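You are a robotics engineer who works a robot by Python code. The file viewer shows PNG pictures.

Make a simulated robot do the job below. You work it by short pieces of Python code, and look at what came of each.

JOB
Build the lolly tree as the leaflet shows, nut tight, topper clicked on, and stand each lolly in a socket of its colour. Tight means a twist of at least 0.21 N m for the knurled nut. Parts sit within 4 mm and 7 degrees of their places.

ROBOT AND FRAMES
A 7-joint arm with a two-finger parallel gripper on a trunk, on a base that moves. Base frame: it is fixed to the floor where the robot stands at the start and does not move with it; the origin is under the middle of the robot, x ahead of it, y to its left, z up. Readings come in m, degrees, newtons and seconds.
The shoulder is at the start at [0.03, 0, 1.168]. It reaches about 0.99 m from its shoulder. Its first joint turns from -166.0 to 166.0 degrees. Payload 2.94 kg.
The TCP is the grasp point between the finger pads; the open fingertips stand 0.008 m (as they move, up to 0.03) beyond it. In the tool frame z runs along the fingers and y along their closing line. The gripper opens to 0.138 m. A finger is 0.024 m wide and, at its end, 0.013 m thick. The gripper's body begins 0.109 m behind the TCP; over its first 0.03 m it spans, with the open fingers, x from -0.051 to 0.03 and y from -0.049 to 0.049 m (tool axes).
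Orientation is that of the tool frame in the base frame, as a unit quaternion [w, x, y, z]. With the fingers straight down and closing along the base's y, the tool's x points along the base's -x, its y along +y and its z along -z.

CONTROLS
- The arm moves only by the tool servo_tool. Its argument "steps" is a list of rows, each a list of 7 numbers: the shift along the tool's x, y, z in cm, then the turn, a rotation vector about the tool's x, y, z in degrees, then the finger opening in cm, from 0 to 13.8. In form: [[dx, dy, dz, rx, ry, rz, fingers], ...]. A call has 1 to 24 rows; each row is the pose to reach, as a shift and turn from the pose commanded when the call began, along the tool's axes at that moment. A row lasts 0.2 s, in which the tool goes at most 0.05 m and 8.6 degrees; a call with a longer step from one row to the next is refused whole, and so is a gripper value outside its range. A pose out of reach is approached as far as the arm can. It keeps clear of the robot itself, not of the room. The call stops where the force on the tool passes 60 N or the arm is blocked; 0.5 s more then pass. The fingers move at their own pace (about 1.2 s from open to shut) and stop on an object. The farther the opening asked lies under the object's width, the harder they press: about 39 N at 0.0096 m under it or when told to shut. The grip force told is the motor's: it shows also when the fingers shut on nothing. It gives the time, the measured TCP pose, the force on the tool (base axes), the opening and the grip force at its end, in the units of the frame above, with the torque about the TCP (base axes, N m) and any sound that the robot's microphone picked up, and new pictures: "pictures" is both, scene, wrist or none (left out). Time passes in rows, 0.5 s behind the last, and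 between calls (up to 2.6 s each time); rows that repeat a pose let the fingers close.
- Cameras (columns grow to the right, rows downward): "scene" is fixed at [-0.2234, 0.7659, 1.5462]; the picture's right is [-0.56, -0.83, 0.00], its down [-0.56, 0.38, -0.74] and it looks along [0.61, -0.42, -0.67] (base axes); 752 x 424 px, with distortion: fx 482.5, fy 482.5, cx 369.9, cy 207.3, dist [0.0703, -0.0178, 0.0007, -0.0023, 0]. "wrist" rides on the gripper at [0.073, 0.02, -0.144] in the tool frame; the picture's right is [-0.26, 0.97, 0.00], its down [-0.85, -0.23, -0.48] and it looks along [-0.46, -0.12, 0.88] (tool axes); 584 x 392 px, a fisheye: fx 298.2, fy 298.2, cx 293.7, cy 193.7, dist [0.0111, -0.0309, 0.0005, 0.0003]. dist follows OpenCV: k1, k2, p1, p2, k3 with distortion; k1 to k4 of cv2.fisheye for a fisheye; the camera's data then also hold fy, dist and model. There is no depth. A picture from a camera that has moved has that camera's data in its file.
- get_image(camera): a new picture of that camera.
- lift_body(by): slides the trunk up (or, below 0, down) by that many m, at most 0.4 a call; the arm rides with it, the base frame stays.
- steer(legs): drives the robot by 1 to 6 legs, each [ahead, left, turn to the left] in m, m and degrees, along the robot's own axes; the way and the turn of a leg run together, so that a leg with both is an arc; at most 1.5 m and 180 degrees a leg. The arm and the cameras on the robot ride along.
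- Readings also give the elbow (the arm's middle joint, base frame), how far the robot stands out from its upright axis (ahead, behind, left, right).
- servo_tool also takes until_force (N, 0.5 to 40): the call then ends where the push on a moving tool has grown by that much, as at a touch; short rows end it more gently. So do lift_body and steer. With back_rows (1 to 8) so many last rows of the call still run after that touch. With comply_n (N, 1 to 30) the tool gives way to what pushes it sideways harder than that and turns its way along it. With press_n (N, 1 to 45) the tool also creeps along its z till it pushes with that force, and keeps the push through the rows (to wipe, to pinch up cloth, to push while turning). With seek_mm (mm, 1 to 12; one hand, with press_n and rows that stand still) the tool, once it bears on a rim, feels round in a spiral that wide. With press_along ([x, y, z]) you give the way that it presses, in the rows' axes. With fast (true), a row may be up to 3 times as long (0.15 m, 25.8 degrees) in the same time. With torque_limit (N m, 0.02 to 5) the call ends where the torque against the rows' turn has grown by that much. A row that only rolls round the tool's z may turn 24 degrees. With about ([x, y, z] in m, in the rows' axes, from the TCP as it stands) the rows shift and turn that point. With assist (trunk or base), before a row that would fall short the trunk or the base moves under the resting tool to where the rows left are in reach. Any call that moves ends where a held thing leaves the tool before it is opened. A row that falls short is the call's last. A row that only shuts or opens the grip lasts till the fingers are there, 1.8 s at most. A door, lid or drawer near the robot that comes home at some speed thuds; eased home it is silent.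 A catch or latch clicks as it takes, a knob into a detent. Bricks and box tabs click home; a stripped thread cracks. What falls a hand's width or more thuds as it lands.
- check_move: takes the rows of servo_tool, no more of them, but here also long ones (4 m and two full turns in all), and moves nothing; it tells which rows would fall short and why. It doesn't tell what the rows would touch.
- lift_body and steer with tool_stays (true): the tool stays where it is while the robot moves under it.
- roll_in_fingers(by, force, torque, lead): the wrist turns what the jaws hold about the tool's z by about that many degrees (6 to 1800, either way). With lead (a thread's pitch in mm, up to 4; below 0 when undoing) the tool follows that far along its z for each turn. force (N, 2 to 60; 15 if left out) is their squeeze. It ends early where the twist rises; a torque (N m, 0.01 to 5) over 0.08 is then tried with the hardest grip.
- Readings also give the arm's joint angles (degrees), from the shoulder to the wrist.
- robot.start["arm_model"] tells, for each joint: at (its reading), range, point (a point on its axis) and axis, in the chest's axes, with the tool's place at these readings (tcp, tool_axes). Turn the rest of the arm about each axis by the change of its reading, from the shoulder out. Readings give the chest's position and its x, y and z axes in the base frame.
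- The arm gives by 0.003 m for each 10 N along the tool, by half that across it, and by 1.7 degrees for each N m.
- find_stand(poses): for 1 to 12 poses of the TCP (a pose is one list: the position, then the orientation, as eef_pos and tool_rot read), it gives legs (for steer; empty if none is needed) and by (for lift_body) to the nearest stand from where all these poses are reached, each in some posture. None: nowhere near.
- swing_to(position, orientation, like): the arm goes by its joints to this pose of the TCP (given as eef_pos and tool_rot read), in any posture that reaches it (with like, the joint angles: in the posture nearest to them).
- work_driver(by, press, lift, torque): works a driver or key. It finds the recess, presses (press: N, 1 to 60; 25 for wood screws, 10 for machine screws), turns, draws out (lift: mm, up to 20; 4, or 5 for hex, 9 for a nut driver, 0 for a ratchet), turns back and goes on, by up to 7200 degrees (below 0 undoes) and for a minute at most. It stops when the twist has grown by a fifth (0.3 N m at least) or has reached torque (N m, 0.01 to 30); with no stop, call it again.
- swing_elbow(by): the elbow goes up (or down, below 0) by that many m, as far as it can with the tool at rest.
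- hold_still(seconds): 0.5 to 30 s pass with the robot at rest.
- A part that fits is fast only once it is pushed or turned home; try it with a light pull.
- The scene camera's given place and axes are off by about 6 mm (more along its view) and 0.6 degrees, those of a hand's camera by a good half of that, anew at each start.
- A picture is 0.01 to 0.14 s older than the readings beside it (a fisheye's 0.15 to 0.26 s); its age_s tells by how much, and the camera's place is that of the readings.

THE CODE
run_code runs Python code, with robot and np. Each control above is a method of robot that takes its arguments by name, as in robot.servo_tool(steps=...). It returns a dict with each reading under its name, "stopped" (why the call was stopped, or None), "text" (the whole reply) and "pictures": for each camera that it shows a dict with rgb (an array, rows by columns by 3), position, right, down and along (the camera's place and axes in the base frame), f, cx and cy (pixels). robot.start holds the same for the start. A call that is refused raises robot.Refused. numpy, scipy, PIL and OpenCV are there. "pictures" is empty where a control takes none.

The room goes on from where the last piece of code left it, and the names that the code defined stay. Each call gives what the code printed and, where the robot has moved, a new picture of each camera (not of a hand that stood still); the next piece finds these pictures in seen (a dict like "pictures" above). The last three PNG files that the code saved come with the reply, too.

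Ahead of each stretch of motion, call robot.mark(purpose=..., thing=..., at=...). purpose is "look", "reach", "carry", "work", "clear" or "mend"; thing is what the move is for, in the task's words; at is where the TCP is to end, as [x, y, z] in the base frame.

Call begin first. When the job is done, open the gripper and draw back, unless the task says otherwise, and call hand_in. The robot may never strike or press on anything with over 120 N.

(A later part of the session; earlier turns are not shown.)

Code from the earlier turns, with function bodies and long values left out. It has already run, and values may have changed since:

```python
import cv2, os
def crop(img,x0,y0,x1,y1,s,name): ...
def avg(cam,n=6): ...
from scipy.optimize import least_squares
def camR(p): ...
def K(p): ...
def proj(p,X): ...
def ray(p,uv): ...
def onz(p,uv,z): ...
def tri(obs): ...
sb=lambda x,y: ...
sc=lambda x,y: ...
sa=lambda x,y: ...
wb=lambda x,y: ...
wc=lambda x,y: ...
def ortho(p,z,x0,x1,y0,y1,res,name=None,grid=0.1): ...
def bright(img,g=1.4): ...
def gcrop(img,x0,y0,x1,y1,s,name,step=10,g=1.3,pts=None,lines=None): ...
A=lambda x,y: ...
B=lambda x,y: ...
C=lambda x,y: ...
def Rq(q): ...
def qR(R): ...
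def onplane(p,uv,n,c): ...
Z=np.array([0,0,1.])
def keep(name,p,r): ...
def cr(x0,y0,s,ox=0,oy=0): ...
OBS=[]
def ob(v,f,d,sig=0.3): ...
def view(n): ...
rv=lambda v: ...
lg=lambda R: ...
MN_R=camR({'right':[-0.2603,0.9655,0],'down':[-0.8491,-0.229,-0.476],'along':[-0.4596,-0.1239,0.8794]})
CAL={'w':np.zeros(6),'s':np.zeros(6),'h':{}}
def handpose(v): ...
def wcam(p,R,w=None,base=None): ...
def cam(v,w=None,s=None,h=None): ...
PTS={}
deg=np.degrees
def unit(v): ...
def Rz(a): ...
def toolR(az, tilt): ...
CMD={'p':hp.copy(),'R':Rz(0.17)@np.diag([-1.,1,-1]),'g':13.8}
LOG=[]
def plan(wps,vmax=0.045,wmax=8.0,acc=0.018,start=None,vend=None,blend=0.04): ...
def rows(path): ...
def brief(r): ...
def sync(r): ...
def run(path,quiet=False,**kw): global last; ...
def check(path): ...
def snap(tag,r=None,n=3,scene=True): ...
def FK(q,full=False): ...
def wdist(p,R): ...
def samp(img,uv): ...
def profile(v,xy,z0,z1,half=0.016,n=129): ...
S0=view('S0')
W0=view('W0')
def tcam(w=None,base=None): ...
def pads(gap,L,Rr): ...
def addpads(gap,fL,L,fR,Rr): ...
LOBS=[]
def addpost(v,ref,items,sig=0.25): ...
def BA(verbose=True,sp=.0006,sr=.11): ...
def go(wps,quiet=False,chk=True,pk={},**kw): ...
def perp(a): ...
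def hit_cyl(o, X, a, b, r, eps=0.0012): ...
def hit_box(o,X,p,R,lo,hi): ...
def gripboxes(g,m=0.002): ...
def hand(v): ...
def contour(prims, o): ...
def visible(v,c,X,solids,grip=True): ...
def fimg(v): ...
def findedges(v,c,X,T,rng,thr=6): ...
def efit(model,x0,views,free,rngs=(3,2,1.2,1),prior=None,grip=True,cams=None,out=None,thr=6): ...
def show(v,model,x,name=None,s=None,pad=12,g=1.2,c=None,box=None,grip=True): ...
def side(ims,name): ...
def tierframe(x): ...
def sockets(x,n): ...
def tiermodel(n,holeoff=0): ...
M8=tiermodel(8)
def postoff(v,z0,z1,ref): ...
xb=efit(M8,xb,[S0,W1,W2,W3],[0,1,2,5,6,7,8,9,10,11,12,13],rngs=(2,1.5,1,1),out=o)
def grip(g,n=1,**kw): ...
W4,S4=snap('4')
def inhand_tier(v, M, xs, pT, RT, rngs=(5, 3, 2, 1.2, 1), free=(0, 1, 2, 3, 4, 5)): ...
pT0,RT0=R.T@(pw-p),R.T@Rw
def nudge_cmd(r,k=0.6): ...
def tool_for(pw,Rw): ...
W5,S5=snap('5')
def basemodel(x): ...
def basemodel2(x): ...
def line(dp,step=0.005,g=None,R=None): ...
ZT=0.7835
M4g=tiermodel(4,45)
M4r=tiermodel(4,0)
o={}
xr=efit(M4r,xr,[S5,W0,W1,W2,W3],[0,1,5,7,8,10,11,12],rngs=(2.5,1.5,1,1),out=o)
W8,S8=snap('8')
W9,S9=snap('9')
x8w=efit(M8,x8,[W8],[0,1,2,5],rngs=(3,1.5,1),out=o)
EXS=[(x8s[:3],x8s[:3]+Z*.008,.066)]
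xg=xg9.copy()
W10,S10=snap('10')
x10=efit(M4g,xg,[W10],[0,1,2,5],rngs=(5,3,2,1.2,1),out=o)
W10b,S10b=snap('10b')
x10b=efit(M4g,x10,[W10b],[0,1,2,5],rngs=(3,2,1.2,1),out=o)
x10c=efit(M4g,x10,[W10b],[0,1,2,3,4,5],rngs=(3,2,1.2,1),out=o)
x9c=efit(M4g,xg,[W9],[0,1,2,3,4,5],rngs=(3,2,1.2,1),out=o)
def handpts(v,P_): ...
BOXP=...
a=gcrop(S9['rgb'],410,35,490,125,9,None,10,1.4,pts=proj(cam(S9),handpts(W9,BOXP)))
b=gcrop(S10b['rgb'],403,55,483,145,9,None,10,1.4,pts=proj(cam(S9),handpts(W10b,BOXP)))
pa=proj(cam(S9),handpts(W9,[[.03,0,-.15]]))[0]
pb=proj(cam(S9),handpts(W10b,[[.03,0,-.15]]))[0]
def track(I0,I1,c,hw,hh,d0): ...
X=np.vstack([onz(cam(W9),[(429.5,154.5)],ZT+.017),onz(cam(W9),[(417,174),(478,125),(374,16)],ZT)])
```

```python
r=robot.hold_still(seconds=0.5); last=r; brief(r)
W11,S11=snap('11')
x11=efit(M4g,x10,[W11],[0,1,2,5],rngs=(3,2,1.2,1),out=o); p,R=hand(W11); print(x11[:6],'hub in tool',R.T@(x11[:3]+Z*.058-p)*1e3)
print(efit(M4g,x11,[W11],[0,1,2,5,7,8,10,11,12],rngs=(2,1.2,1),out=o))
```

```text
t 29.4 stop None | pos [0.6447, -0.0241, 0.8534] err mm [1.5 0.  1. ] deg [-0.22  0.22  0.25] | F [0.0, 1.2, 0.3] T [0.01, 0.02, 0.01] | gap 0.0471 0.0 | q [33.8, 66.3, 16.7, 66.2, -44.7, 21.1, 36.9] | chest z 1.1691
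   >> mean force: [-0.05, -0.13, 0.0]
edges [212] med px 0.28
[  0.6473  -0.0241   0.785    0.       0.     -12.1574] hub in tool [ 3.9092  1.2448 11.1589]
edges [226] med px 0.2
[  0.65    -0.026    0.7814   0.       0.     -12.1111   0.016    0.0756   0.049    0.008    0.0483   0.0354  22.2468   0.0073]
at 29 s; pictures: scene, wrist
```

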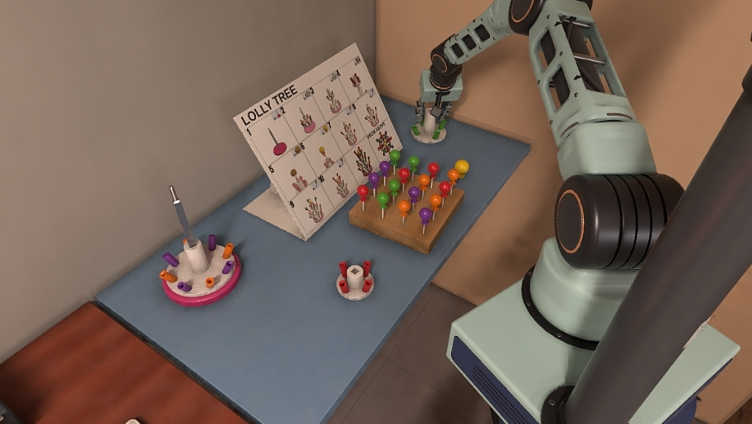

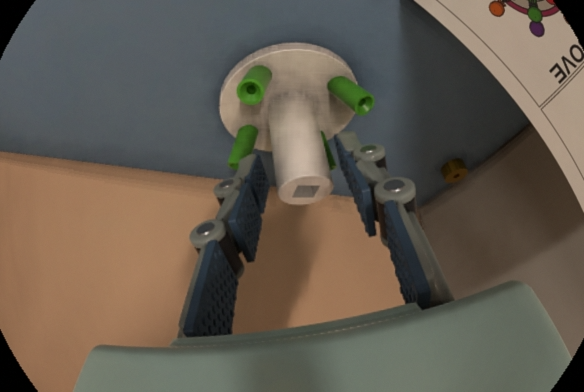

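```python
xg=np.array([0.649,-0.0254,0.783,0,0,-12.1,.0159,.075,.0486,.008,.0479,.0351,22.2,.0073])
r=grip(2.0,2)
W12,S12=snap('12')
x12=efit(M4g,xg,[W12],[0,1,2,5],rngs=(5,3,2,1.2,1),out=o); p,R=hand(W12); print(x12[:6],'hub in tool',R.T@(x12[:3]+Z*.058-p)*1e3)
pw,Rw=tierframe(x12); pTg,RTg=R.T@(pw-p),R.T@Rw
a,b,x_,vv=inhand_tier(W12,M4g,xg,pTg,RTg,(2,1.2,1)); print(a*1e3,pTg*1e3,deg(lg(b@RTg.T)),b[:,2])
# the large tier's in-hand pose, as the camera saw it when it sat on the post
a8,b8,_,_=inhand_tier(W8,M8,xb,pT0,RT0,(3,2,1.2,1)); p8,R8=hand(W8); print('post from W8',p8+R8@a8,(R8@b8)[:,2], 'cmd',W8['cmd'][0]+W8['cmd'][1]@a8)
show(W12,M4g,x12,'a.png')
```

```text
t 30.4 stop None | pos [0.6448, -0.024, 0.8535] err mm [1.6 0.1 1.1] deg [-0.22  0.22  0.25] | F [-0.3, 0.5, -0.6] T [-0.04, 0.02, -0.01] | gap 0.0321 38.4 | q [33.8, 66.3, 16.7, 66.2, -44.7, 21.1, 36.9] | chest z 1.1691
   >> mean force: [0.04, -0.1, 0.23]
   >> joints allow a turn about the tool's z of: [200.0, -220.0]
edges [215] med px 0.2
[  0.6488  -0.0256   0.7827   0.       0.     -12.0411] hub in tool [ 3.4745  0.604  14.2721]
edges [221] med px 0.2
fit [  0.6474  -0.0256   0.7805   0.4089   0.2199 -12.2599] sd [0.0001 0.0001 0.0001 0.098  0.0984 0.0952]
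[34.359   0.8292 63.3205] [34.1512  0.8255 63.495 ] [-0.0329  0.4628 -0.0046] [-0.5357 -0.0043 -0.8444]
edges [261] med px 0.18
fit [ 0.4955  0.6849  0.8024 -0.0554  0.7738 -0.0288] sd [0.0001 0.     0.0001 0.0554 0.0624 0.0416]
post from W8 [0.4963 0.6843 0.8028] [0.0111 0.0027 0.9999] cmd [0.4955 0.6849 0.8024]
at 30 s; pictures: scene, wrist, a.png
```

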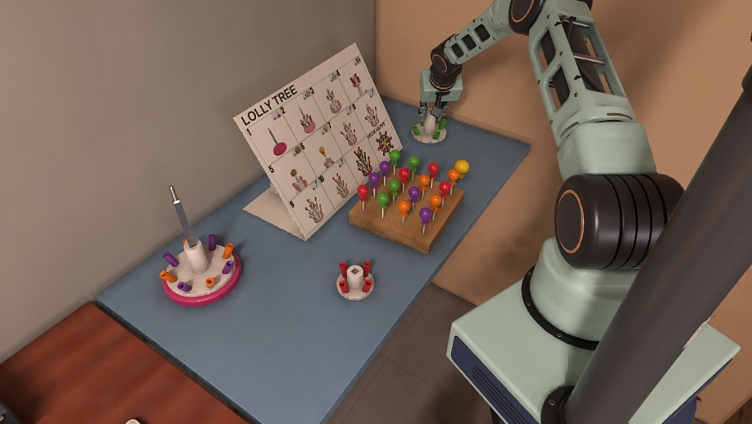

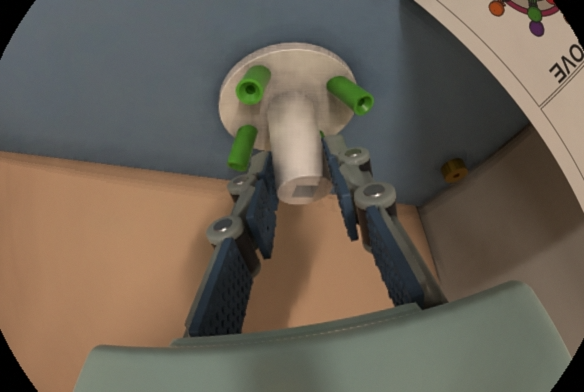

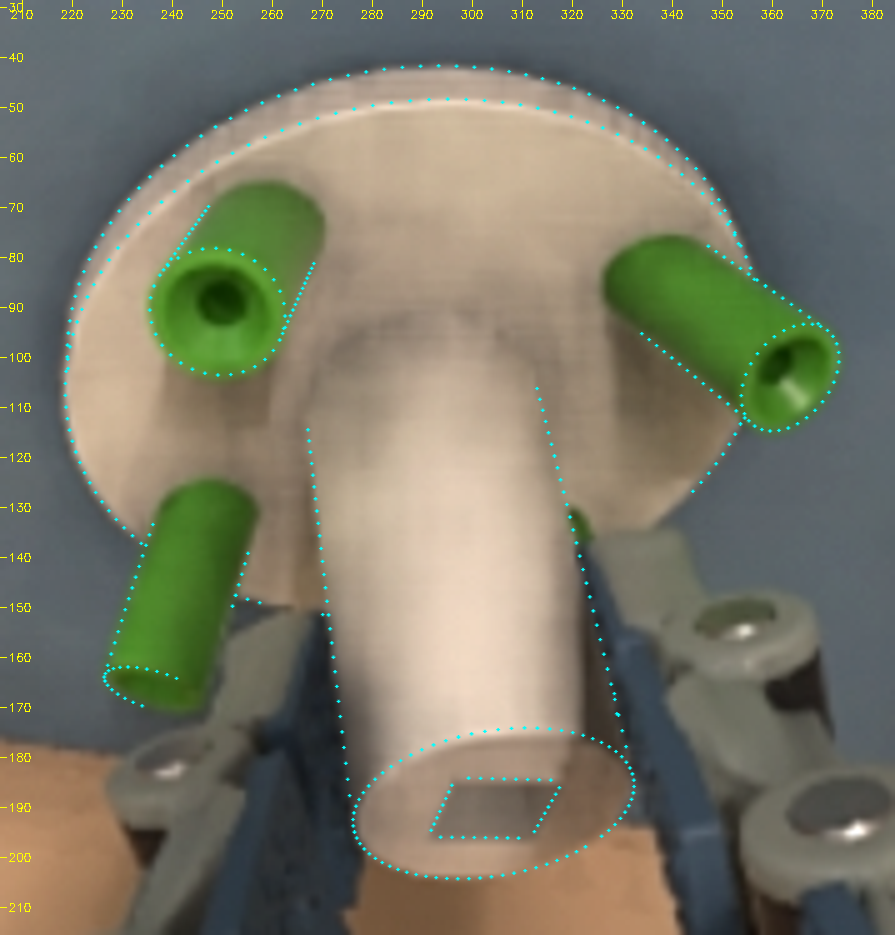

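```python
def go(wps,quiet=False,chk=True,pk={},settle=2,**kw):
    path=plan(wps,**pk)
    if chk:
        t=check(path)
        if not t.startswith('every row'): raise RuntimeError(t)
    return run(path+[path[-1]]*settle,quiet,**kw)
pT,RT=pTg,RTg; POSTW=np.array([0.4963,0.6843]); YAW=0.25
p0_=CMD['p']+CMD['R']@pT
w=[(*tool_for(p0_+[-0.004,0.002,0.04],Rz(-12)),2.0),(*tool_for([0.56,0.05,0.96],Rz(0)),2.0),(*tool_for([0.44,0.48,1.05],Rz(35)),2.0),(*tool_for([*POSTW,1.058],Rz(45+YAW)),2.0),(*tool_for([*POSTW,1.030],Rz(45+YAW)),2.0)]
print(len(plan(w,acc=0.014)))
robot.mark(purpose='carry',thing='green tier',at=tool_for([*POSTW,0.877],Rz(45+YAW))[0].tolist())
r=go(w,pk=dict(vmax=0.048,acc=0.016))
W13,S13=snap('13')
a,b,x_,vv=inhand_tier(W13,M4g,xg,pTg,RTg,(3,2,1.2,1)); print(a*1e3,deg(lg(b@RTg.T)))
p,R=hand(W13); pw=p+R@pT; print('tier by readings',pw,(p-CMD['p'])*1e3,deg(lg(R@CMD['R'].T)))
xt=xg.copy(); xt[:3]=pw; xt[5]=45.3; xt=efit(M4g,xt,[S13],[0,1,5],rngs=(2.5,1.5,1)); print('tier in scene',xt[:6])
def M8x(x): pr,so=M8(x); return pr,so+EXS
EXS=[(pw,pw+Z*.008,.05),(np.r_[POSTW,.8],np.r_[POSTW,1.02],.008)]
x8=x8w.copy(); x8=efit(M8x,x8,[W13],[0,1,5],rngs=(4,2,1.2,1)); print('large tier in wrist',x8[:6])
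side([show(W13,M8x,x8,s=5),show(S13,M4g,xt,s=8)],'a.png')
```

```text
24
t 35.3 stop None | pos [0.4933, 0.683, 1.1011] err mm [ 0.8  1.3 -0.9] deg [-0.06  0.03  0.32] | F [-0.8, 0.1, -0.4] T [0.0, 0.03, 0.0] | gap 0.0321 39.0 | q [-2.9, 35.0, 47.7, 92.2, -52.3, 39.8, 45.0] | chest z 1.1689
   >> mean force: [0.4, 0.35, -1.43]
   >> joints allow a turn about the tool's z of: [210.0, -230.0]
edges [221] med px 0.27
fit [ 0.496   0.6844  1.0298  0.1095  0.5573 45.3698] sd [0.0001 0.0001 0.0001 0.0825 0.113  0.09  ]
[34.4084  1.0004 63.5233] [-0.3657  0.4427  0.0847]
tier by readings [0.4968 0.6855 1.0294] [ 0.5719  1.2492 -0.6337] [-0.0833  0.0757  0.2039]
edges [208] med px 0.2
tier in scene [ 0.4948  0.6841  1.0294  0.      0.     45.4299]
edges [147] med px 0.22
large tier in wrist [ 0.4952  0.6853  0.8024  0.      0.     -0.22  ]
at 35 s; pictures: scene, wrist, a.png
```

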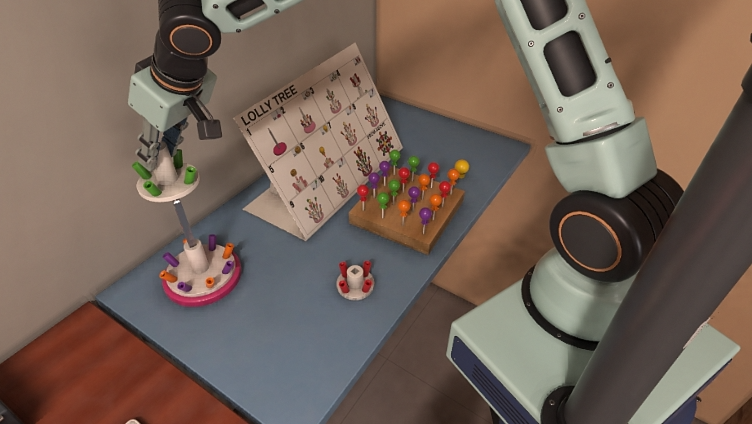

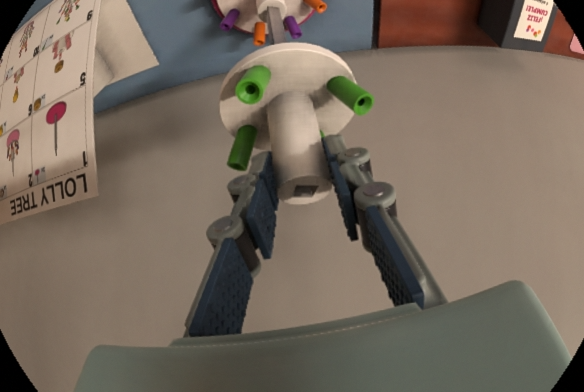

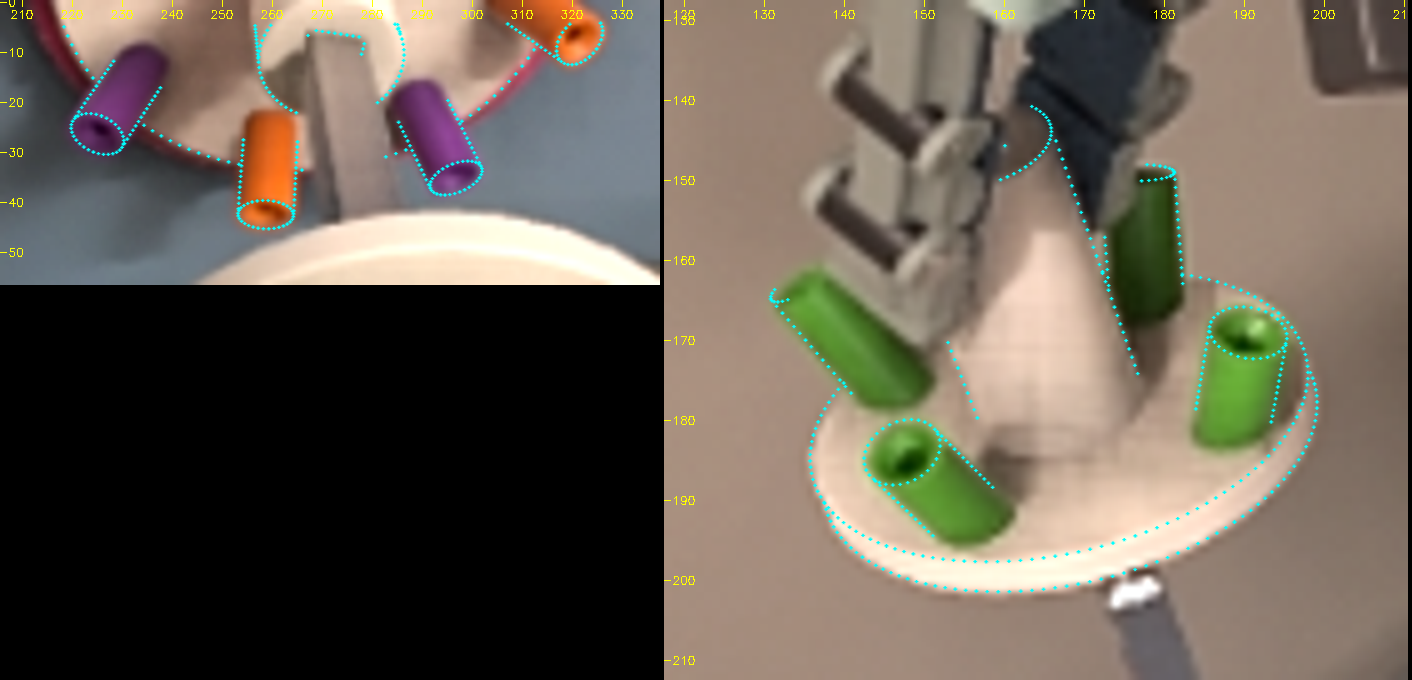

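```python
pc=CMD['p']+[-0.0004,-0.0003,0]; Rc=Rz(-0.15)@CMD['R']; p_start=CMD['p'].copy()
r=run([(pc-Z*d,Rc,2.0) for d in np.linspace(0.007,0.160,22)],until_force=6)
print('tier',np.array(r['eef_pos'])+Rq(r['tool_rot'])@pT)
```

```text
t 42.4 stop stopped in row 22: the force on the tool changed by as much as was asked; the commanded pose now lies on the row's line, as far along as the tool got | pos [0.4929, 0.6827, 0.948] err mm [0.8 1.3 6. ] deg [-0.03  0.04  0.37] | F [0.2, 0.2, 1.2] T [0.05, -0.09, -0.02] | gap 0.0321 38.5 | q [-14.3, 44.6, 30.2, 98.5, -74.0, 23.4, 68.8] | chest z 1.17
   >> joints allow a turn about the tool's z of: [220.0, -240.0]
   >> stopped in row 22: the force on the tool changed by as much as was asked; the commanded pose now lies on the row's line, as far along as the tool got
tier [0.4967 0.6853 0.876 ]
at 42 s; pictures: scene, wrist
```

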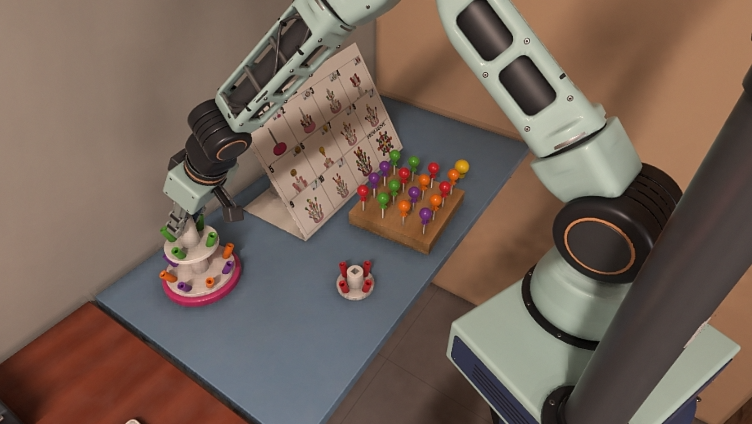

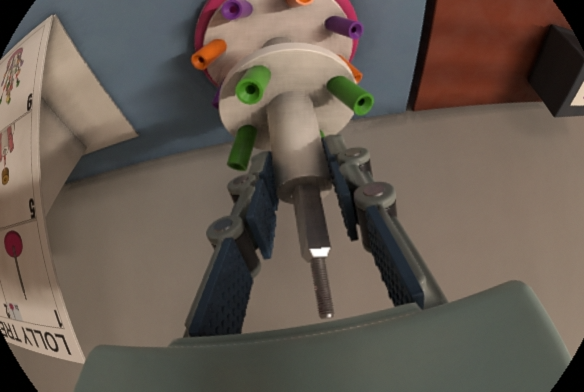

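```python
def resync_line(r,a,b,R):
    # commanded pose after a force stop: on the line a-b, as far as the tool got
    d=unit(np.array(b)-a); CMD['p']=a+d*((np.array(r['eef_pos'])-a)@d); CMD['R']=R
resync_line(r,pc,pc-Z,Rc)
robot.mark(purpose='clear',thing='green tier',at=(CMD['p']-CMD['R'][:,2]*0.1).tolist())
r=grip(4.6,2)
W14,S14=snap('14',n=5)
gcrop(W14['rgb'],280,225,365,330,10,'a.png',10,1.6)
s,I,az=profile(W14,POSTW,0.975,1.028,0.012,241); print(az)
```

```text
t 43.1 stop None | pos [0.4917, 0.6811, 0.9474] err mm [-0.4 -0.3 -0.6] deg [-0.03  0.04  0.37] | F [-0.4, -0.2, -0.2] T [-0.01, 0.0, -0.01] | gap 0.0456 0.0 | q [-14.3, 44.4, 30.1, 98.7, -74.1, 23.2, 69.0] | chest z 1.1701
   >> mean force: [0.17, 0.08, -0.23]
   >> joints allow a turn about the tool's z of: [220.0, -240.0]
21.706962538540147
at 43 s; pictures: scene, wrist, a.png
```

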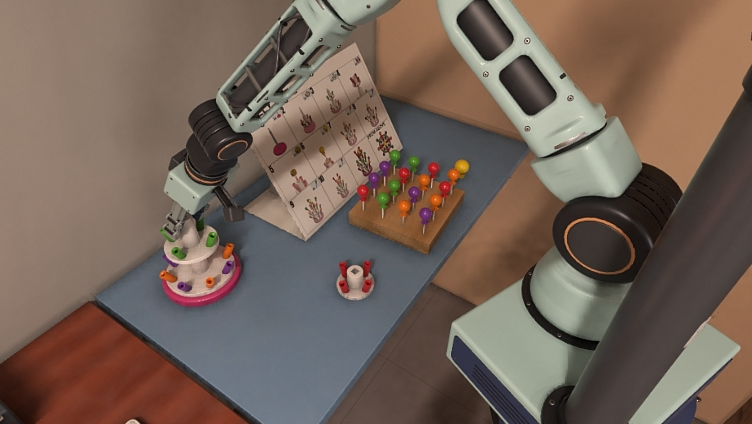

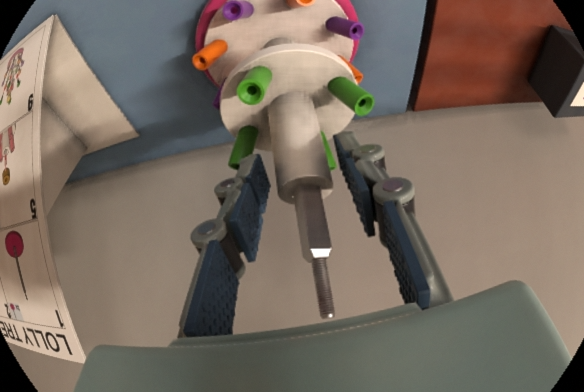

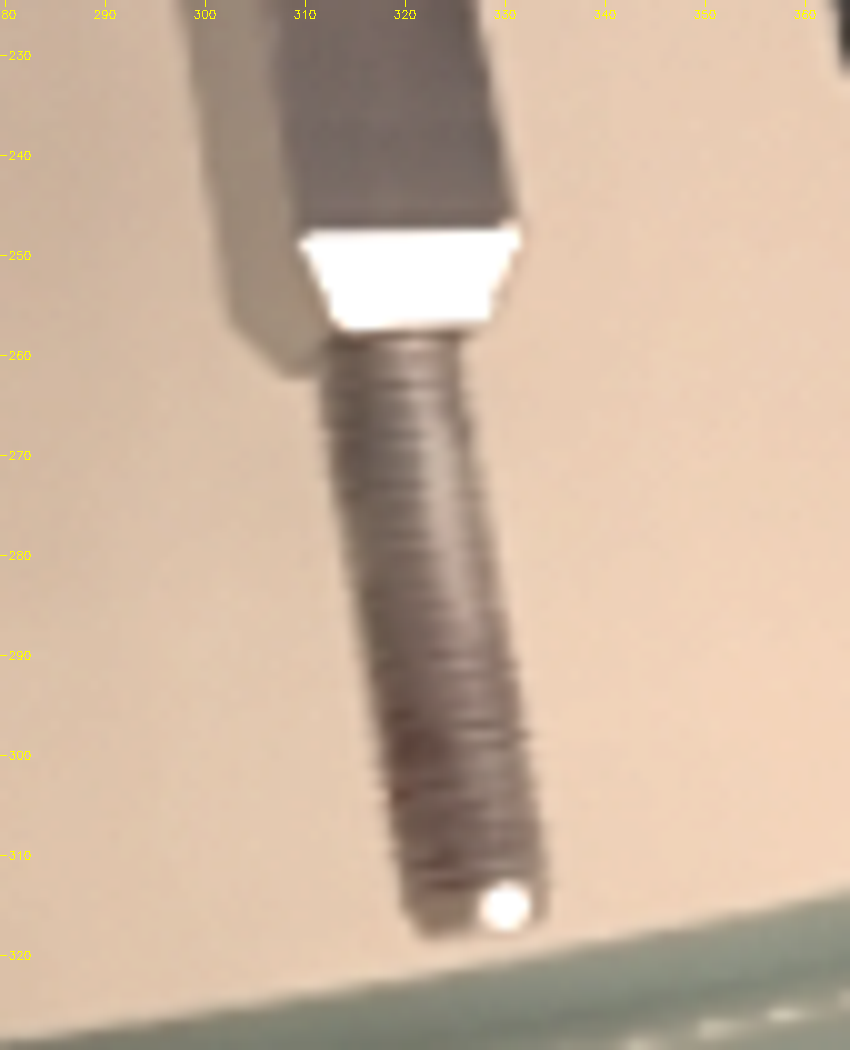

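```python
x14=xg.copy(); x14[:3]=[*POSTW,.876]; x14[5]=45.3; x14=efit(M4g,x14,[W14],[0,1,2,5],rngs=(3,2,1.2,1)); print('green on post',x14[:6])
Rg=toolR(58,14); pgR=np.array([xr[0],xr[1],ZT+.0415-.011])-Rg[:,2]*0.0235
w=[(CMD['p']-CMD['R'][:,2]*0.09+[-0.01,-0.005,-0.015],CMD['R'],4.6),(np.array([0.33,0.50,0.97]),toolR(50,18),4.4),(pgR-Rg[:,2]*0.045,Rg,4.4)]
path=plan(w); print(len(path),[round(float(wdist(p,R)),3) for p,R,g in path],check(path+[(pgR,Rg,4.4)]))
robot.mark(purpose='reach',thing='red tier',at=pgR.tolist())
r=go(w)
W15,S15=snap('15')
x15=efit(M4r,xr,[W15],[0,1,5,7,8,10,11,12],rngs=(4,3,2,1.2,1),out=o); print(x15); p,R=hand(W15); print((p-CMD['p'])*1e3)
show(W15,M4r,x15,'a.png')
```

```text
edges [215] med px 0.2
green on post [ 0.4961  0.6843  0.876   0.      0.     45.4815]
12 [0.509, 0.493, 0.469, 0.442, 0.416, 0.393, 0.371, 0.353, 0.336, 0.324, 0.318, 0.316] every row is in reach
t 46.0 stop None | pos [0.294, 0.4267, 0.88] err mm [-0.6 -0.1 -0.5] deg [ 0.27 -0.03 -0.  ] | F [0.0, 0.7, -1.1] T [0.03, -0.02, -0.01] | gap 0.044 0.1 | q [28.3, 35.3, 43.1, 138.5, -69.8, 13.2, 17.4] | chest z 1.1696
   >> mean force: [0.13, -0.09, -0.19]
   >> joints allow a turn about the tool's z of: [290.0, -200.0]
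edges [238] med px 0.2
[ 0.3049  0.4383  0.7835  0.      0.     12.9761  0.016   0.042   0.0376  0.008   0.0351  0.0354 15.9311  0.0073]
[-0.1454 -0.2593  0.2508]
at 46 s; pictures: scene, wrist, a.png
```

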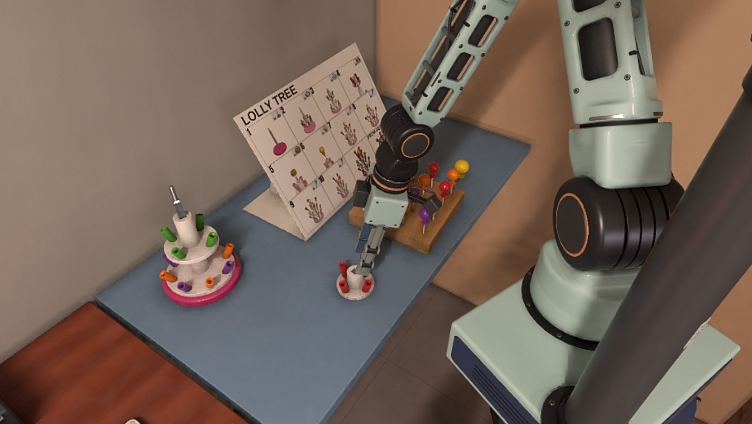

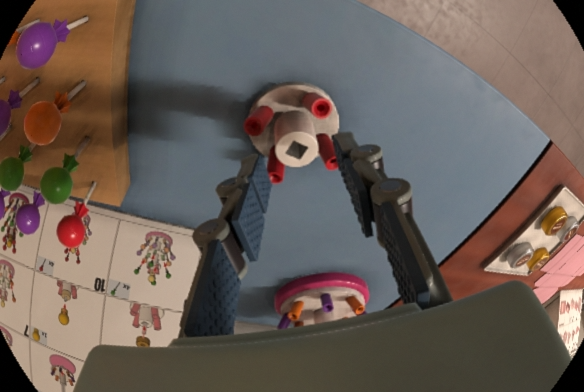

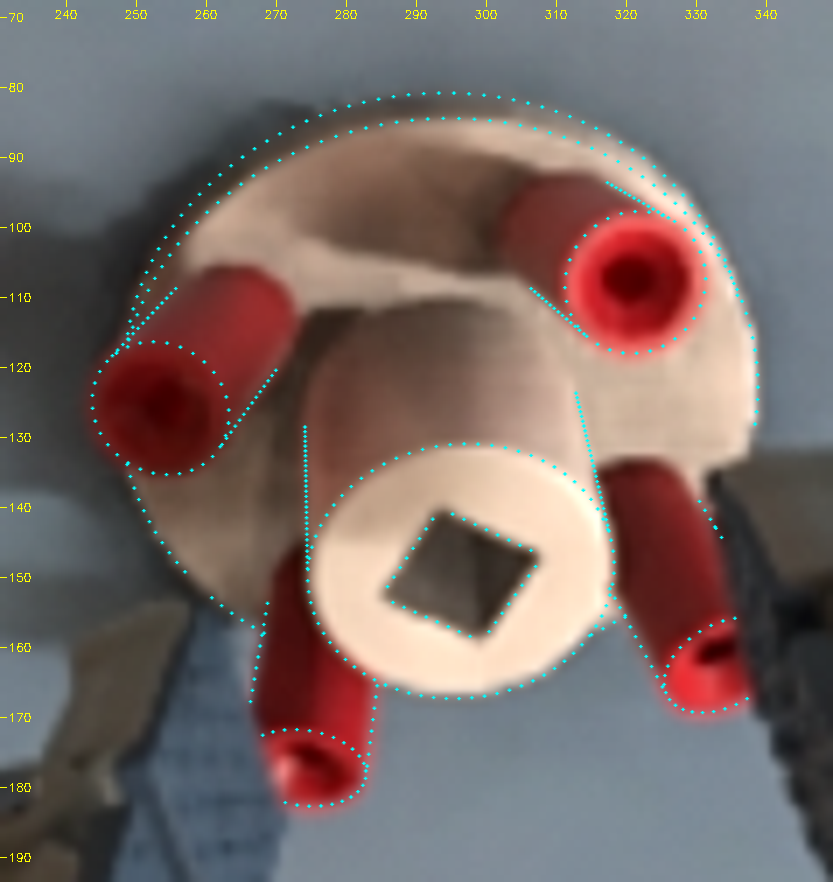

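```python
import io,contextlib,warnings
warnings.filterwarnings('ignore')
def quiet(fn,*a,**k):
    with contextlib.redirect_stdout(io.StringIO()): return fn(*a,**k)
COL=[['purple','orange','green','red'],['orange','purple','green','purple'],['red','orange','red','purple'],['orange','red','green','green']]
c00,c03,c33,c30=PTS['purple0'],PTS['red03'],PTS['green33'],PTS['orange30']
LOL={(i,j):(c00*(3-i)*(3-j)+c03*(3-i)*j+c30*i*(3-j)+c33*i*j)/9 for i in range(4) for j in range(4)}
def huemask(img,col):
    h=cv2.cvtColor(img,cv2.COLOR_RGB2HSV).astype(float); H,Sa=h[...,0]*2,h[...,1]/255
    c,wd,sm={'purple':(295,35,.35),'orange':(22,9,.72),'green':(100,25,.4),'red':(356,10,.6),'yellow':(42,9,.7)}[col]
    return (abs((H-c+180)%360-180)<wd)&(Sa>sm)
def ballfit(v,X,r0,others=(),rngs=(3,2,1.2),c=None,grip=True,down=-Z):
    c=c or cam(v); d=unit(X-c['position']); e1,e2=perp(d); x=np.array([0,0,r0]); n_=0
    for rng in rngs:
        C_=X+x[0]*e1+x[1]*e2; P_,T,_=contour([('s',C_,x[2],48)],c['position']); m=visible(v,c,P_,[],grip)&(((P_-C_)@down)<x[2]*.62)
        for O,ro in others:
            q=P_-c['position']; q/=np.linalg.norm(q,axis=1)[:,None]; oc=O-c['position']
            if np.linalg.norm(oc)<np.linalg.norm(X-c['position']): m&=np.linalg.norm(np.cross(q,oc),axis=1)>ro+.001
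        e,n,ok,g=findedges(v,c,P_,T,rng,10); m&=ok; n_=m.sum()
        if n_<16: return None
        sol=least_squares(lambda y:np.r_[((proj(c,contour([('s',X+y[0]*e1+y[1]*e2,y[2],48)],c['position'])[0][m])-e[m])*n[m]).sum(1)/.25,(y[2]-r0)/.0004],x,x_scale=1e-3,loss='cauchy',f_scale=1.2); x=sol.x
    return proj(c,X+x[0]*e1+x[1]*e2)[0],x[2],n_,np.median(abs(sol.fun))*.25
OBS_OLD=list(OBS); OBS.clear(); LOBS[:]=[o for o in LOBS if o[0] in('S0','W0')]
def addballs(v,keys=None,nm=None,verbose=True):
    rs=[]
    for k in keys or LOL:
        o_=ballfit(v,LOL[k],0.0125,[(LOL[q],.0125) for q in LOL if q!=k])
        if o_ and o_[2]>=26 and o_[3]<.22: OBS.append((nm or v['name'],'L%d%d'%k,o_[0],.2)); rs.append(o_[1])
    if verbose: print(v['name'],len(rs),np.round(np.median(rs)*1e3,2) if rs else '')
def addtier(v,M,x,n,tag,nm=None,exs=(),rngs=(4,2.5,1.5,1)):
    def MM(y): pr,so=M(y); return pr,so+list(exs)
    o={}; y=quiet(efit,MM,x,[v],[0,1,2,3,4,5],rngs=rngs,out=o,prior=lambda y:np.r_[(y[:3]-x[:3])/.004,(y[3:5]-x[3:5])/.7]); I=o['dat'][0][5]; c=cam(v); p,R=tierframe(y); k=0
    if (I==0).sum()>=14: OBS.append((nm or v['name'],tag+'hub',proj(c,p+R[:,2]*y[7])[0],.25)); k+=1
    for j,(mth,a) in enumerate(sockets(y,n)):
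        if (I==8+2*j).sum()>=8: OBS.append((nm or v['name'],tag+str(j),proj(c,mth)[0],.25)); k+=1
    print(v['name'],tag,k,y[:6])
xr=x15.copy(); xr_old=xr.copy(); xr_old[:2]=[0.304,0.4398]
for v in (W0,W4,W15): addballs(v)
addballs(S5,nm='S0')
for v in (S0,W0,W4): addtier(v,M8,xb,8,'B')
for v in (S0,W0,W4): addtier(v,M4r,xr_old,4,'R')
addtier(W15,M4r,xr,4,'R')
xg_s=xg.copy(); xg_s[:2]=[.6456,-.027]; addtier(S5,M4g,xg_s,4,'G',nm='S0'); addtier(W11,M4g,xg,4,'G')
xB=xb.copy(); xB[:3]=[*POSTW,.8015]; xB[5]=.2; xG=x14.copy(); postcyl=(np.r_[POSTW,.8],np.r_[POSTW,1.02],.008); gsol=M4g(xG)[1]
addtier(S9,M8,xB,8,'TB',nm='S0',exs=[postcyl]); addtier(W8,M8,xB,8,'TB',exs=[postcyl]); addtier(W13,M8,xB,8,'TB',exs=[postcyl,(pw,pw+Z*.008,.05)])
addtier(W14,M8,xB,8,'TB',exs=[postcyl]+gsol); addtier(W15,M8,xB,8,'TB',exs=gsol)
addtier(W14,M4g,xG,4,'TG',exs=[postcyl]); addtier(S15,M4g,xG,4,'TG',nm='S0',exs=[postcyl])
for k in ('W4','W8','W11','W13','W14','W15'): CAL['h'].pop(k,None)
BA(sp=.0005,sr=.1)
print({k:np.round(np.r_[v[:3]*1e3,deg(v[3:])],2) for k,v in CAL['h'].items()})
for k in ('Bhub','Rhub','Ghub','TBhub','TGhub'): print(k,PTS.get(k))
```

```text
W0 2 12.68
W4 0 
W15 2 12.55
S5 16 12.51
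S0 B 9 [ 0.2595  0.6187  0.7829  0.012   0.0039 22.1927]
W0 B 6 [ 0.2597  0.6185  0.7847 -0.1839 -0.0772 22.2215]
W4 B 6 [ 0.2602  0.6187  0.7826 -0.2578  0.3785 21.8559]
S0 R 5 [ 0.3049  0.44    0.7811 -0.3317 -0.7535 13.0708]
W0 R 3 [ 0.3025  0.4404  0.7847 -0.3103  0.1939 13.981 ]
W4 R 4 [ 0.3042  0.4406  0.7824 -0.0205  0.33   12.7792]
W15 R 5 [ 0.3049  0.4382  0.7832 -0.4811  0.2027 13.0047]
S5 G 5 [  0.6509  -0.032    0.7786  -0.178   -0.1482 -11.811 ]
W11 G 3 [  0.6489  -0.0253   0.7827   0.2001   0.2904 -12.0839]
S9 TB 8 [0.4948 0.683  0.803  0.0634 0.0507 0.1326]
W8 TB 5 [ 0.4963  0.6843  0.8029 -0.1662  0.6241 -0.0166]
W13 TB 5 [ 0.4942  0.6846  0.8047 -0.3517  0.055  -0.1882]
W14 TB 4 [ 0.4954  0.6839  0.8026 -0.2508  0.6013 -0.0295]
W15 TB 0 [0.4963 0.6843 0.8015 0.     0.     0.2   ]
W14 TG 3 [ 0.4959  0.6842  0.8761 -0.1163  0.26   45.5059]
S15 TG 5 [ 0.4962  0.6829  0.8754  0.1428  0.465  45.5614]
wrist mm [-1.958  -4.7157 -1.3564] deg [ 0.1633 -0.2097  0.0232] sd [0.5    0.3423 1.3335] [0.0945 0.1172 0.0677]
scene mm [-2.924  -3.3331  4.5697] deg [ 0.0445 -0.1494  0.1627] sd [1.7857 1.8093 2.5926]
post [0.4993 0.6854] [1.1229 0.6134] pad [0.0119 0.0024 0.0349] {0.0881: np.float64(0.02761790878165328), 0.1379: np.float64(0.009544052158615065), 0.0501: np.float64(0.029539375544815498)}
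rms px 0.33185842792102976 [('pad', (0.0881, -1, 1, 0), [-1.1, -0.2]), ('pad', (0.0881, -1, -1, 0), [-1.6, 0.1]), ('pad', (0.0881, 1, 1, 0), [0.9, -0.3]), ('pad', (0.0881, 1, -1, 0), [0.9, -1.8]), ('pad', (0.0881, 1, 1, 1), [-0.9, 0.5]), ('pad', (0.1379, -1, 1, 0), [-0.9, -0.1]), ('pad', (0.1379, -1, -1, 0), [-1.7, -0.8]), ('pad', (0.1379, 1, -1, 0), [0.4, -1.2]), ('pad', (0.1379, 1, -1, 1), [-0.3, 1.0]), ('pad', (0.0501, -1, 1, 0), [0.9, 0.3])]
{'W0': array([ 0.28, -0.14, -0.03, -0.07, -0.03, -0.02]), 'W1': array([ 0.4 ,  0.12,  0.11, -0.04, -0.08,  0.02]), 'W2': array([ 0.35,  0.19,  0.01,  0.08, -0.05, -0.17]), 'W3': array([-0.76, -0.21, -0.1 , -0.02, -0.01,  0.1 ]), 'W11': array([-0.16, -0.22,  0.06, -0.01,  0.01,  0.01]), 'W13': array([ 0.43, -0.67,  0.01, -0.09, -0.08,  0.  ]), 'W14': array([0.23, 0.11, 0.51, 0.01, 0.02, 0.02]), 'W15': array([0.12, 1.11, 0.05, 0.05, 0.02, 0.01]), 'W4': array([-0.27, -0.08, -0.34,  0.05, -0.01,  0.03]), 'W8': array([-0.68,  0.18, -0.28, -0.01, -0.  ,  0.01])}
Bhub [0.2621 0.6201 0.8554]
Rhub [0.3064 0.4414 0.8221]
Ghub [ 0.6482 -0.025   0.8579]
TBhub [0.4978 0.6851 0.876 ]
TGhub [0.4981 0.6851 0.9501]
at 46 s; pictures: none, as the robot has not moved
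```

```python
for v in (W0,W15):
    for k in LOL:
        o_=ballfit(v,LOL[k],0.0125,[(LOL[q],.0125) for q in LOL if q!=k],rngs=(5,3,2,1.2))
        print(v['name'],k,None if o_ is None else (np.round(o_[0]-proj(cam(v),LOL[k])[0],1),round(o_[1]*1e3,2),o_[2],round(o_[3],2)))
```

```text
W0 (0, 0) (array([0.2, 0.9]), np.float64(12.51), np.int64(46), np.float64(0.17))
W0 (0, 1) (array([-0.1,  0.7]), np.float64(12.74), np.int64(45), np.float64(0.17))
W0 (0, 2) (array([-0.8,  0.4]), np.float64(11.74), np.int64(23), np.float64(0.09))
W0 (0, 3) None
W0 (1, 0) None
W0 (1, 1) (array([0.8, 1.1]), np.float64(12.76), np.int64(40), np.float64(0.29))
W0 (1, 2) (array([0.2, 0.5]), np.float64(12.93), np.int64(41), np.float64(0.24))
W0 (1, 3) None
W0 (2, 0) None
W0 (2, 1) None
W0 (2, 2) None
W0 (2, 3) None
W0 (3, 0) None
W0 (3, 1) None
W0 (3, 2) None
W0 (3, 3) None
W15 (0, 0) (array([0.8, 3.1]), np.float64(12.54), np.int64(25), np.float64(0.21))
W15 (0, 1) (array([0.7, 0.7]), np.float64(13.02), np.int64(40), np.float64(0.19))
W15 (0, 2) (array([0.7, 0.1]), np.float64(12.38), np.int64(38), np.float64(0.24))
W15 (0, 3) (array([ 0.4, -1.1]), np.float64(12.6), np.int64(36), np.float64(0.23))
W15 (1, 0) None
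W15 (1, 1) None
W15 (1, 2) (array([1.2, 0.3]), np.float64(12.2), np.int64(21), np.float64(0.16))
W15 (1, 3) (array([1., 0.]), np.float64(12.57), np.int64(36), np.float64(0.15))
W15 (2, 0) None
W15 (2, 1) None
W15 (2, 2) None
W15 (2, 3) None
W15 (3, 0) None
W15 (3, 1) None
W15 (3, 2) None
W15 (3, 3) None
at 46 s; pictures: none, as the robot has not moved
```

```python
def tipz(g): return float(np.interp(g,[0,.02,.05,.088,.138],[.027,.029,.0298,.0275,.009]))
def gripboxes(g,m=0.001):
    h=g/2+0.0012; t=tipz(g); B_=[([-.031,-.05,-.175],[.031,.05,-.107])]
    L=[([-.012-m,h,t-.037],[.012+m,h+.014,t+m]),([-.012-m,h,t-.078],[.012+m,h+.014,t-.03]),([-.014-m,h+.004,t-.045],[.014+m,h+.022,t-.028]),([-.015-m,h+.006,t-.09],[.015+m,h+.03,t-.066])]
    z0,z1=t-.085,-.109
    for a in (0,1,2):
        ya=h+.004+(0.016-h-.004)*a/3; yb=h+.004+(0.016-h-.004)*(a+1)/3
        L.append(([-.013-m,min(ya,yb)-.002,z0+(z1-z0)*(a+1)/3],[.013+m,max(ya,yb)+.022,z0+(z1-z0)*a/3]))
    for lo,hi in L: B_.append((lo,hi)); B_.append(([lo[0],-hi[1],lo[2]],[hi[0],-lo[1],hi[2]]))
    return B_
OBS[:]=[o for o in OBS if not(o[1][0]=='L' and o[0]!='S0')]
def addballs(v,keys=None,nm=None,verbose=True):
    rs=[]
    for k in keys or LOL:
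        o_=ballfit(v,LOL[k],0.0125,[(LOL[q],.0125) for q in LOL if q!=k],rngs=(4,2.5,1.5,1.2))
        if o_ and o_[2]>=26 and o_[3]<.3: OBS.append((nm or v['name'],'L%d%d'%k,o_[0],.25)); rs.append(o_[1])
    if verbose: print(v['name'],len(rs),np.round(np.median(rs)*1e3,2) if rs else '')
for v in (W0,W15): addballs(v)
BA(sp=.0005,sr=.1)
print({k:np.round(np.r_[v[:3]*1e3,deg(v[3:])],2) for k,v in CAL['h'].items() if k not in('W1','W2','W3')})
for k in ('Bhub','Rhub','Ghub','TBhub','TGhub'): print(k,PTS.get(k))
for k in LOL:
    if 'L%d%d'%k in PTS: print(k,PTS['L%d%d'%k],(PTS['L%d%d'%k]-LOL[k])*1e3); LOL[k]=PTS['L%d%d'%k].copy()
x15=efit(M4r,xr,[W15],[0,1,2,5],rngs=(3,2,1.2,1),out=o); p,R=hand(W15); print(x15[:6],(p-CMD['p'])*1e3,deg(lg(R@CMD['R'].T)))
```

```text
W0 10 12.72
W15 4 12.59
wrist mm [-1.8491 -4.7319 -1.3067] deg [ 0.1581 -0.2331  0.0183] sd [0.4846 0.3391 1.3342] [0.0938 0.111  0.066 ]
scene mm [-2.6522 -3.4129  4.4542] deg [ 0.0469 -0.1409  0.1635] sd [1.7305 1.7987 2.5065]
post [0.4992 0.6854] [1.0888 0.6081] pad [0.0119 0.0025 0.0349] {0.0881: np.float64(0.027737956789237274), 0.1379: np.float64(0.009647423976637894), 0.0501: np.float64(0.029661172453826296)}
rms px 0.312187644568139 [('pad', (0.0881, -1, 1, 0), [-1.1, -0.2]), ('pad', (0.0881, -1, -1, 0), [-1.6, 0.1]), ('pad', (0.0881, 1, 1, 0), [0.9, -0.3]), ('pad', (0.0881, 1, -1, 0), [0.9, -1.8]), ('pad', (0.0881, 1, 1, 1), [-0.9, 0.5]), ('pad', (0.1379, -1, 1, 0), [-0.9, -0.1]), ('pad', (0.1379, -1, -1, 0), [-1.7, -0.8]), ('pad', (0.1379, 1, -1, 0), [0.4, -1.2]), ('pad', (0.1379, 1, -1, 1), [-0.3, 1.1]), ('pad', (0.0501, -1, 1, 0), [0.8, 0.3])]
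{'W0': array([ 0.17, -0.16,  0.04, -0.08, -0.05, -0.01]), 'W11': array([-0.16, -0.19,  0.02, -0.01,  0.01,  0.01]), 'W13': array([ 0.4 , -0.7 , -0.  , -0.1 , -0.07,  0.  ]), 'W14': array([0.22, 0.09, 0.51, 0.  , 0.02, 0.02]), 'W15': array([0.21, 1.12, 0.01, 0.06, 0.03, 0.02]), 'W4': array([-0.23, -0.07, -0.31,  0.05, -0.01,  0.03]), 'W8': array([-0.66,  0.17, -0.28, -0.01, -0.  ,  0.01])}
Bhub [0.2621 0.6201 0.8554]
Rhub [0.3065 0.4414 0.8221]
Ghub [ 0.6486 -0.0253  0.8575]
TBhub [0.4978 0.6851 0.876 ]
TGhub [0.4981 0.6851 0.9501]
(0, 0) [0.3184 0.2597 0.8727] [ 3.8996 -0.8765 -3.619 ]
(0, 1) [0.362  0.2817 0.8736] [ 3.2299 -0.7676 -2.973 ]
(0, 2) [0.407  0.3039 0.8734] [ 4.0645 -0.4431 -3.3743]
(0, 3) [0.4552 0.3255 0.8712] [ 8.0633 -0.7735 -5.8533]
(1, 0) [0.3382 0.2138 0.8728] [ 1.0593 -1.3827 -2.7262]
(1, 1) [0.3865 0.2369 0.8724] [ 5.238  -0.3941 -3.4984]
(1, 2) [0.429  0.2589 0.8737] [ 3.6004 -0.3801 -2.5096]
(1, 3) [0.4775 0.2802 0.8715] [ 8.0422 -1.166  -4.9656]
(2, 0) [0.3636 0.1684 0.8711] [ 3.8036 -1.3783 -3.7198]
(2, 1) [0.4074 0.1912 0.8728] [ 3.6019 -0.8434 -2.415 ]
(3, 0) [0.384  0.1252 0.8732] [ 1.6952  0.7857 -0.8555]
(3, 1) [0.4303 0.1464 0.8719] [ 4.0485 -0.4556 -2.644 ]
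edges [239] med px 0.2
[ 0.3059  0.4406  0.7815  0.      0.     13.1103] [0.0629 0.861  0.2637] [ 0.292  -0.0264  0.02  ]
at 46 s; pictures: none, as the robot has not moved
```

```python
xr=x15.copy(); e=p-CMD['p']
pgR=xr[:3]+Z*(xr[7]-.011)-Rg[:,2]*0.0235-e
path=plan([(pgR,Rg,4.2)],vmax=0.03,acc=0.01); r=run(path+[path[-1],(pgR,Rg,2.0),(pgR,Rg,2.0)])
W16,S16=snap('16')
x16=efit(M4r,xr,[W16],[0,1,2,5],rngs=(4,3,2,1.2,1),out=o); p,R=hand(W16); print(x16[:6],'hub in tool',R.T@(x16[:3]+Z*.031-p)*1e3)
pw,Rw=tierframe(x16); pTr,RTr=R.T@(pw-p),R.T@Rw
a,b,x_,vv=inhand_tier(W16,M4r,xr,pTr,RTr,(2,1.2,1)); print(a*1e3,pTr*1e3,deg(lg(b@RTr.T)))
show(W16,M4r,x16,'a.png')
```

```text
t 48.4 stop None | pos [0.3036, 0.4341, 0.8361] err mm [ 0.8 -0.8  1. ] deg [-0.15 -0.01  0.08] | F [-0.3, 0.0, 0.0] T [0.0, -0.02, 0.0] | gap 0.0316 38.6 | q [13.8, 40.2, 28.1, 135.5, -101.3, 7.3, 49.8] | chest z 1.1701
   >> mean force: [0.32, -0.28, -0.01]
   >> joints allow a turn about the tool's z of: [130.0, -280.0]
edges [197] med px 0.22
[ 0.3063  0.44    0.7821  0.      0.     13.1378] hub in tool [-0.9043  0.4435 23.6107]
edges [194] med px 0.2
fit [ 0.3059  0.4408  0.7813 -0.0324  0.1779 13.1837] sd [0.0001 0.0001 0.0002 0.1953 0.1316 0.1512]
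[ 6.6256  0.5206 53.7731] [ 6.5412  0.5096 53.7032] [-0.0338  0.2245 -0.0882]
at 48 s; pictures: scene, wrist, a.png
```

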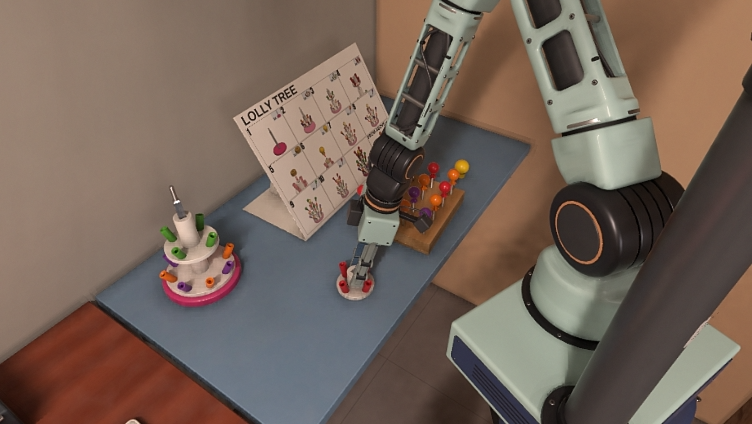

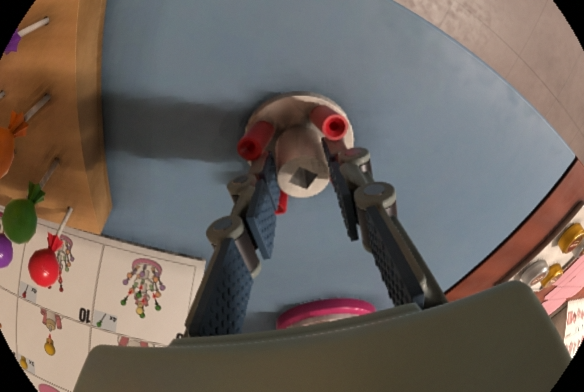

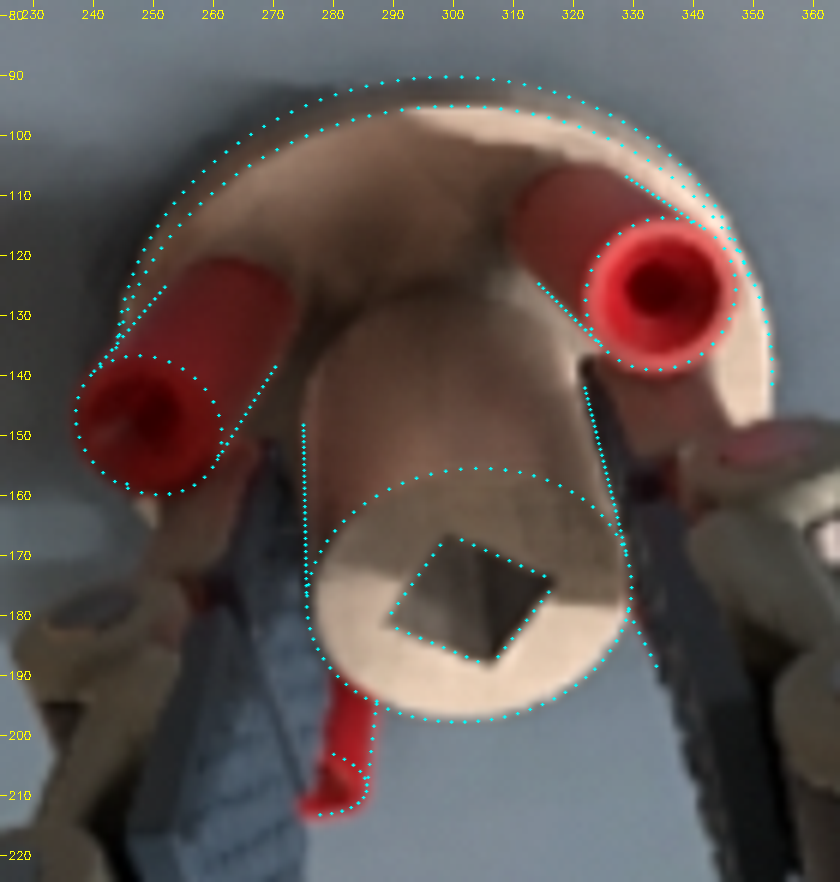

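```python
pT,RT=pTr,RTr; POSTW=PTS['TGhub'][:2].copy(); YAW=0.3
p0_=CMD['p']+CMD['R']@pT
w=[(*tool_for(p0_+[0.002,0.003,0.04],Rz(13)),2.0),(*tool_for([0.40,0.56,1.0],Rz(6)),2.0),(*tool_for([0.47,0.65,1.056],Rz(1)),2.0),(*tool_for([*POSTW,1.052],Rz(YAW)),2.0),(*tool_for([*POSTW,1.029],Rz(YAW)),2.0)]
robot.mark(purpose='carry',thing='red tier',at=tool_for([*POSTW,0.95],Rz(YAW))[0].tolist())
r=go(w,pk=dict(vmax=0.045,acc=0.015))
W17,S17=snap('17')
a,b,x_,vv=inhand_tier(W17,M4r,xr,pTr,RTr,(3,2,1.2,1)); print(a*1e3,deg(lg(b@RTr.T)))
p,R=hand(W17); pw=p+R@pT; print('tier by readings',pw,(p-CMD['p'])*1e3,deg(lg(R@CMD['R'].T)))
xt=xr.copy(); xt[:3]=pw; xt[5]=0.3; xt=efit(M4r,xt,[S17],[0,1,5],rngs=(2.5,1.5,1)); print('tier in scene',xt[:6])
def M4gx(x): pr,so=M4g(x); return pr,so+EXS
xG[:3]=[*POSTW,.8751]; xB[:3]=[*POSTW,.801]
EXS=[(pw,pw+Z*.008,.039),(np.r_[POSTW,.8],np.r_[POSTW,1.02],.008)]
xg_=efit(M4gx,xG,[W17],[0,1,5],rngs=(4,2,1.2,1)); print('green tier in wrist',xg_[:6])
xg_s=efit(M4gx,xG,[S17],[0,1,5],rngs=(2,1.2,1)); print('green tier in scene',xg_s[:6])
side([show(W17,M4gx,xg_,s=6),show(S17,M4r,xt,s=8)],'a.png')
```

```text
t 51.9 stop None | pos [0.4933, 0.6807, 1.0824] err mm [-0.5  0.5 -0.3] deg [-0.01  0.12  0.17] | F [0.0, 0.0, 0.2] T [0.01, 0.03, -0.01] | gap 0.0316 38.6 | q [-4.1, 49.4, 54.7, 70.3, -42.0, 65.2, 11.1] | chest z 1.1696
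   >> mean force: [-0.08, -0.13, -0.85]
   >> joints allow a turn about the tool's z of: [200.0, -190.0]
edges [186] med px 0.23
fit [ 0.4981  0.6851  1.0286 -0.4618  0.4119  0.4622] sd [0.0001 0.0001 0.0002 0.1808 0.1614 0.1304]
[ 6.6779  0.5127 54.105 ] [-0.0081  0.6176 -0.1665]
tier by readings [0.4983 0.6852 1.0295] [0.3177 0.0944 0.4721] [-0.0259  0.1379  0.2058]
edges [185] med px 0.2
tier in scene [0.4956 0.687  1.0295 0.     0.     1.3923]
edges [186] med px 0.3
green tier in wrist [ 0.4982  0.6841  0.8751  0.      0.     45.6496]
edges [268] med px 0.19
green tier in scene [ 0.4979  0.6851  0.8751  0.      0.     45.736 ]
at 52 s; pictures: scene, wrist, a.png
```

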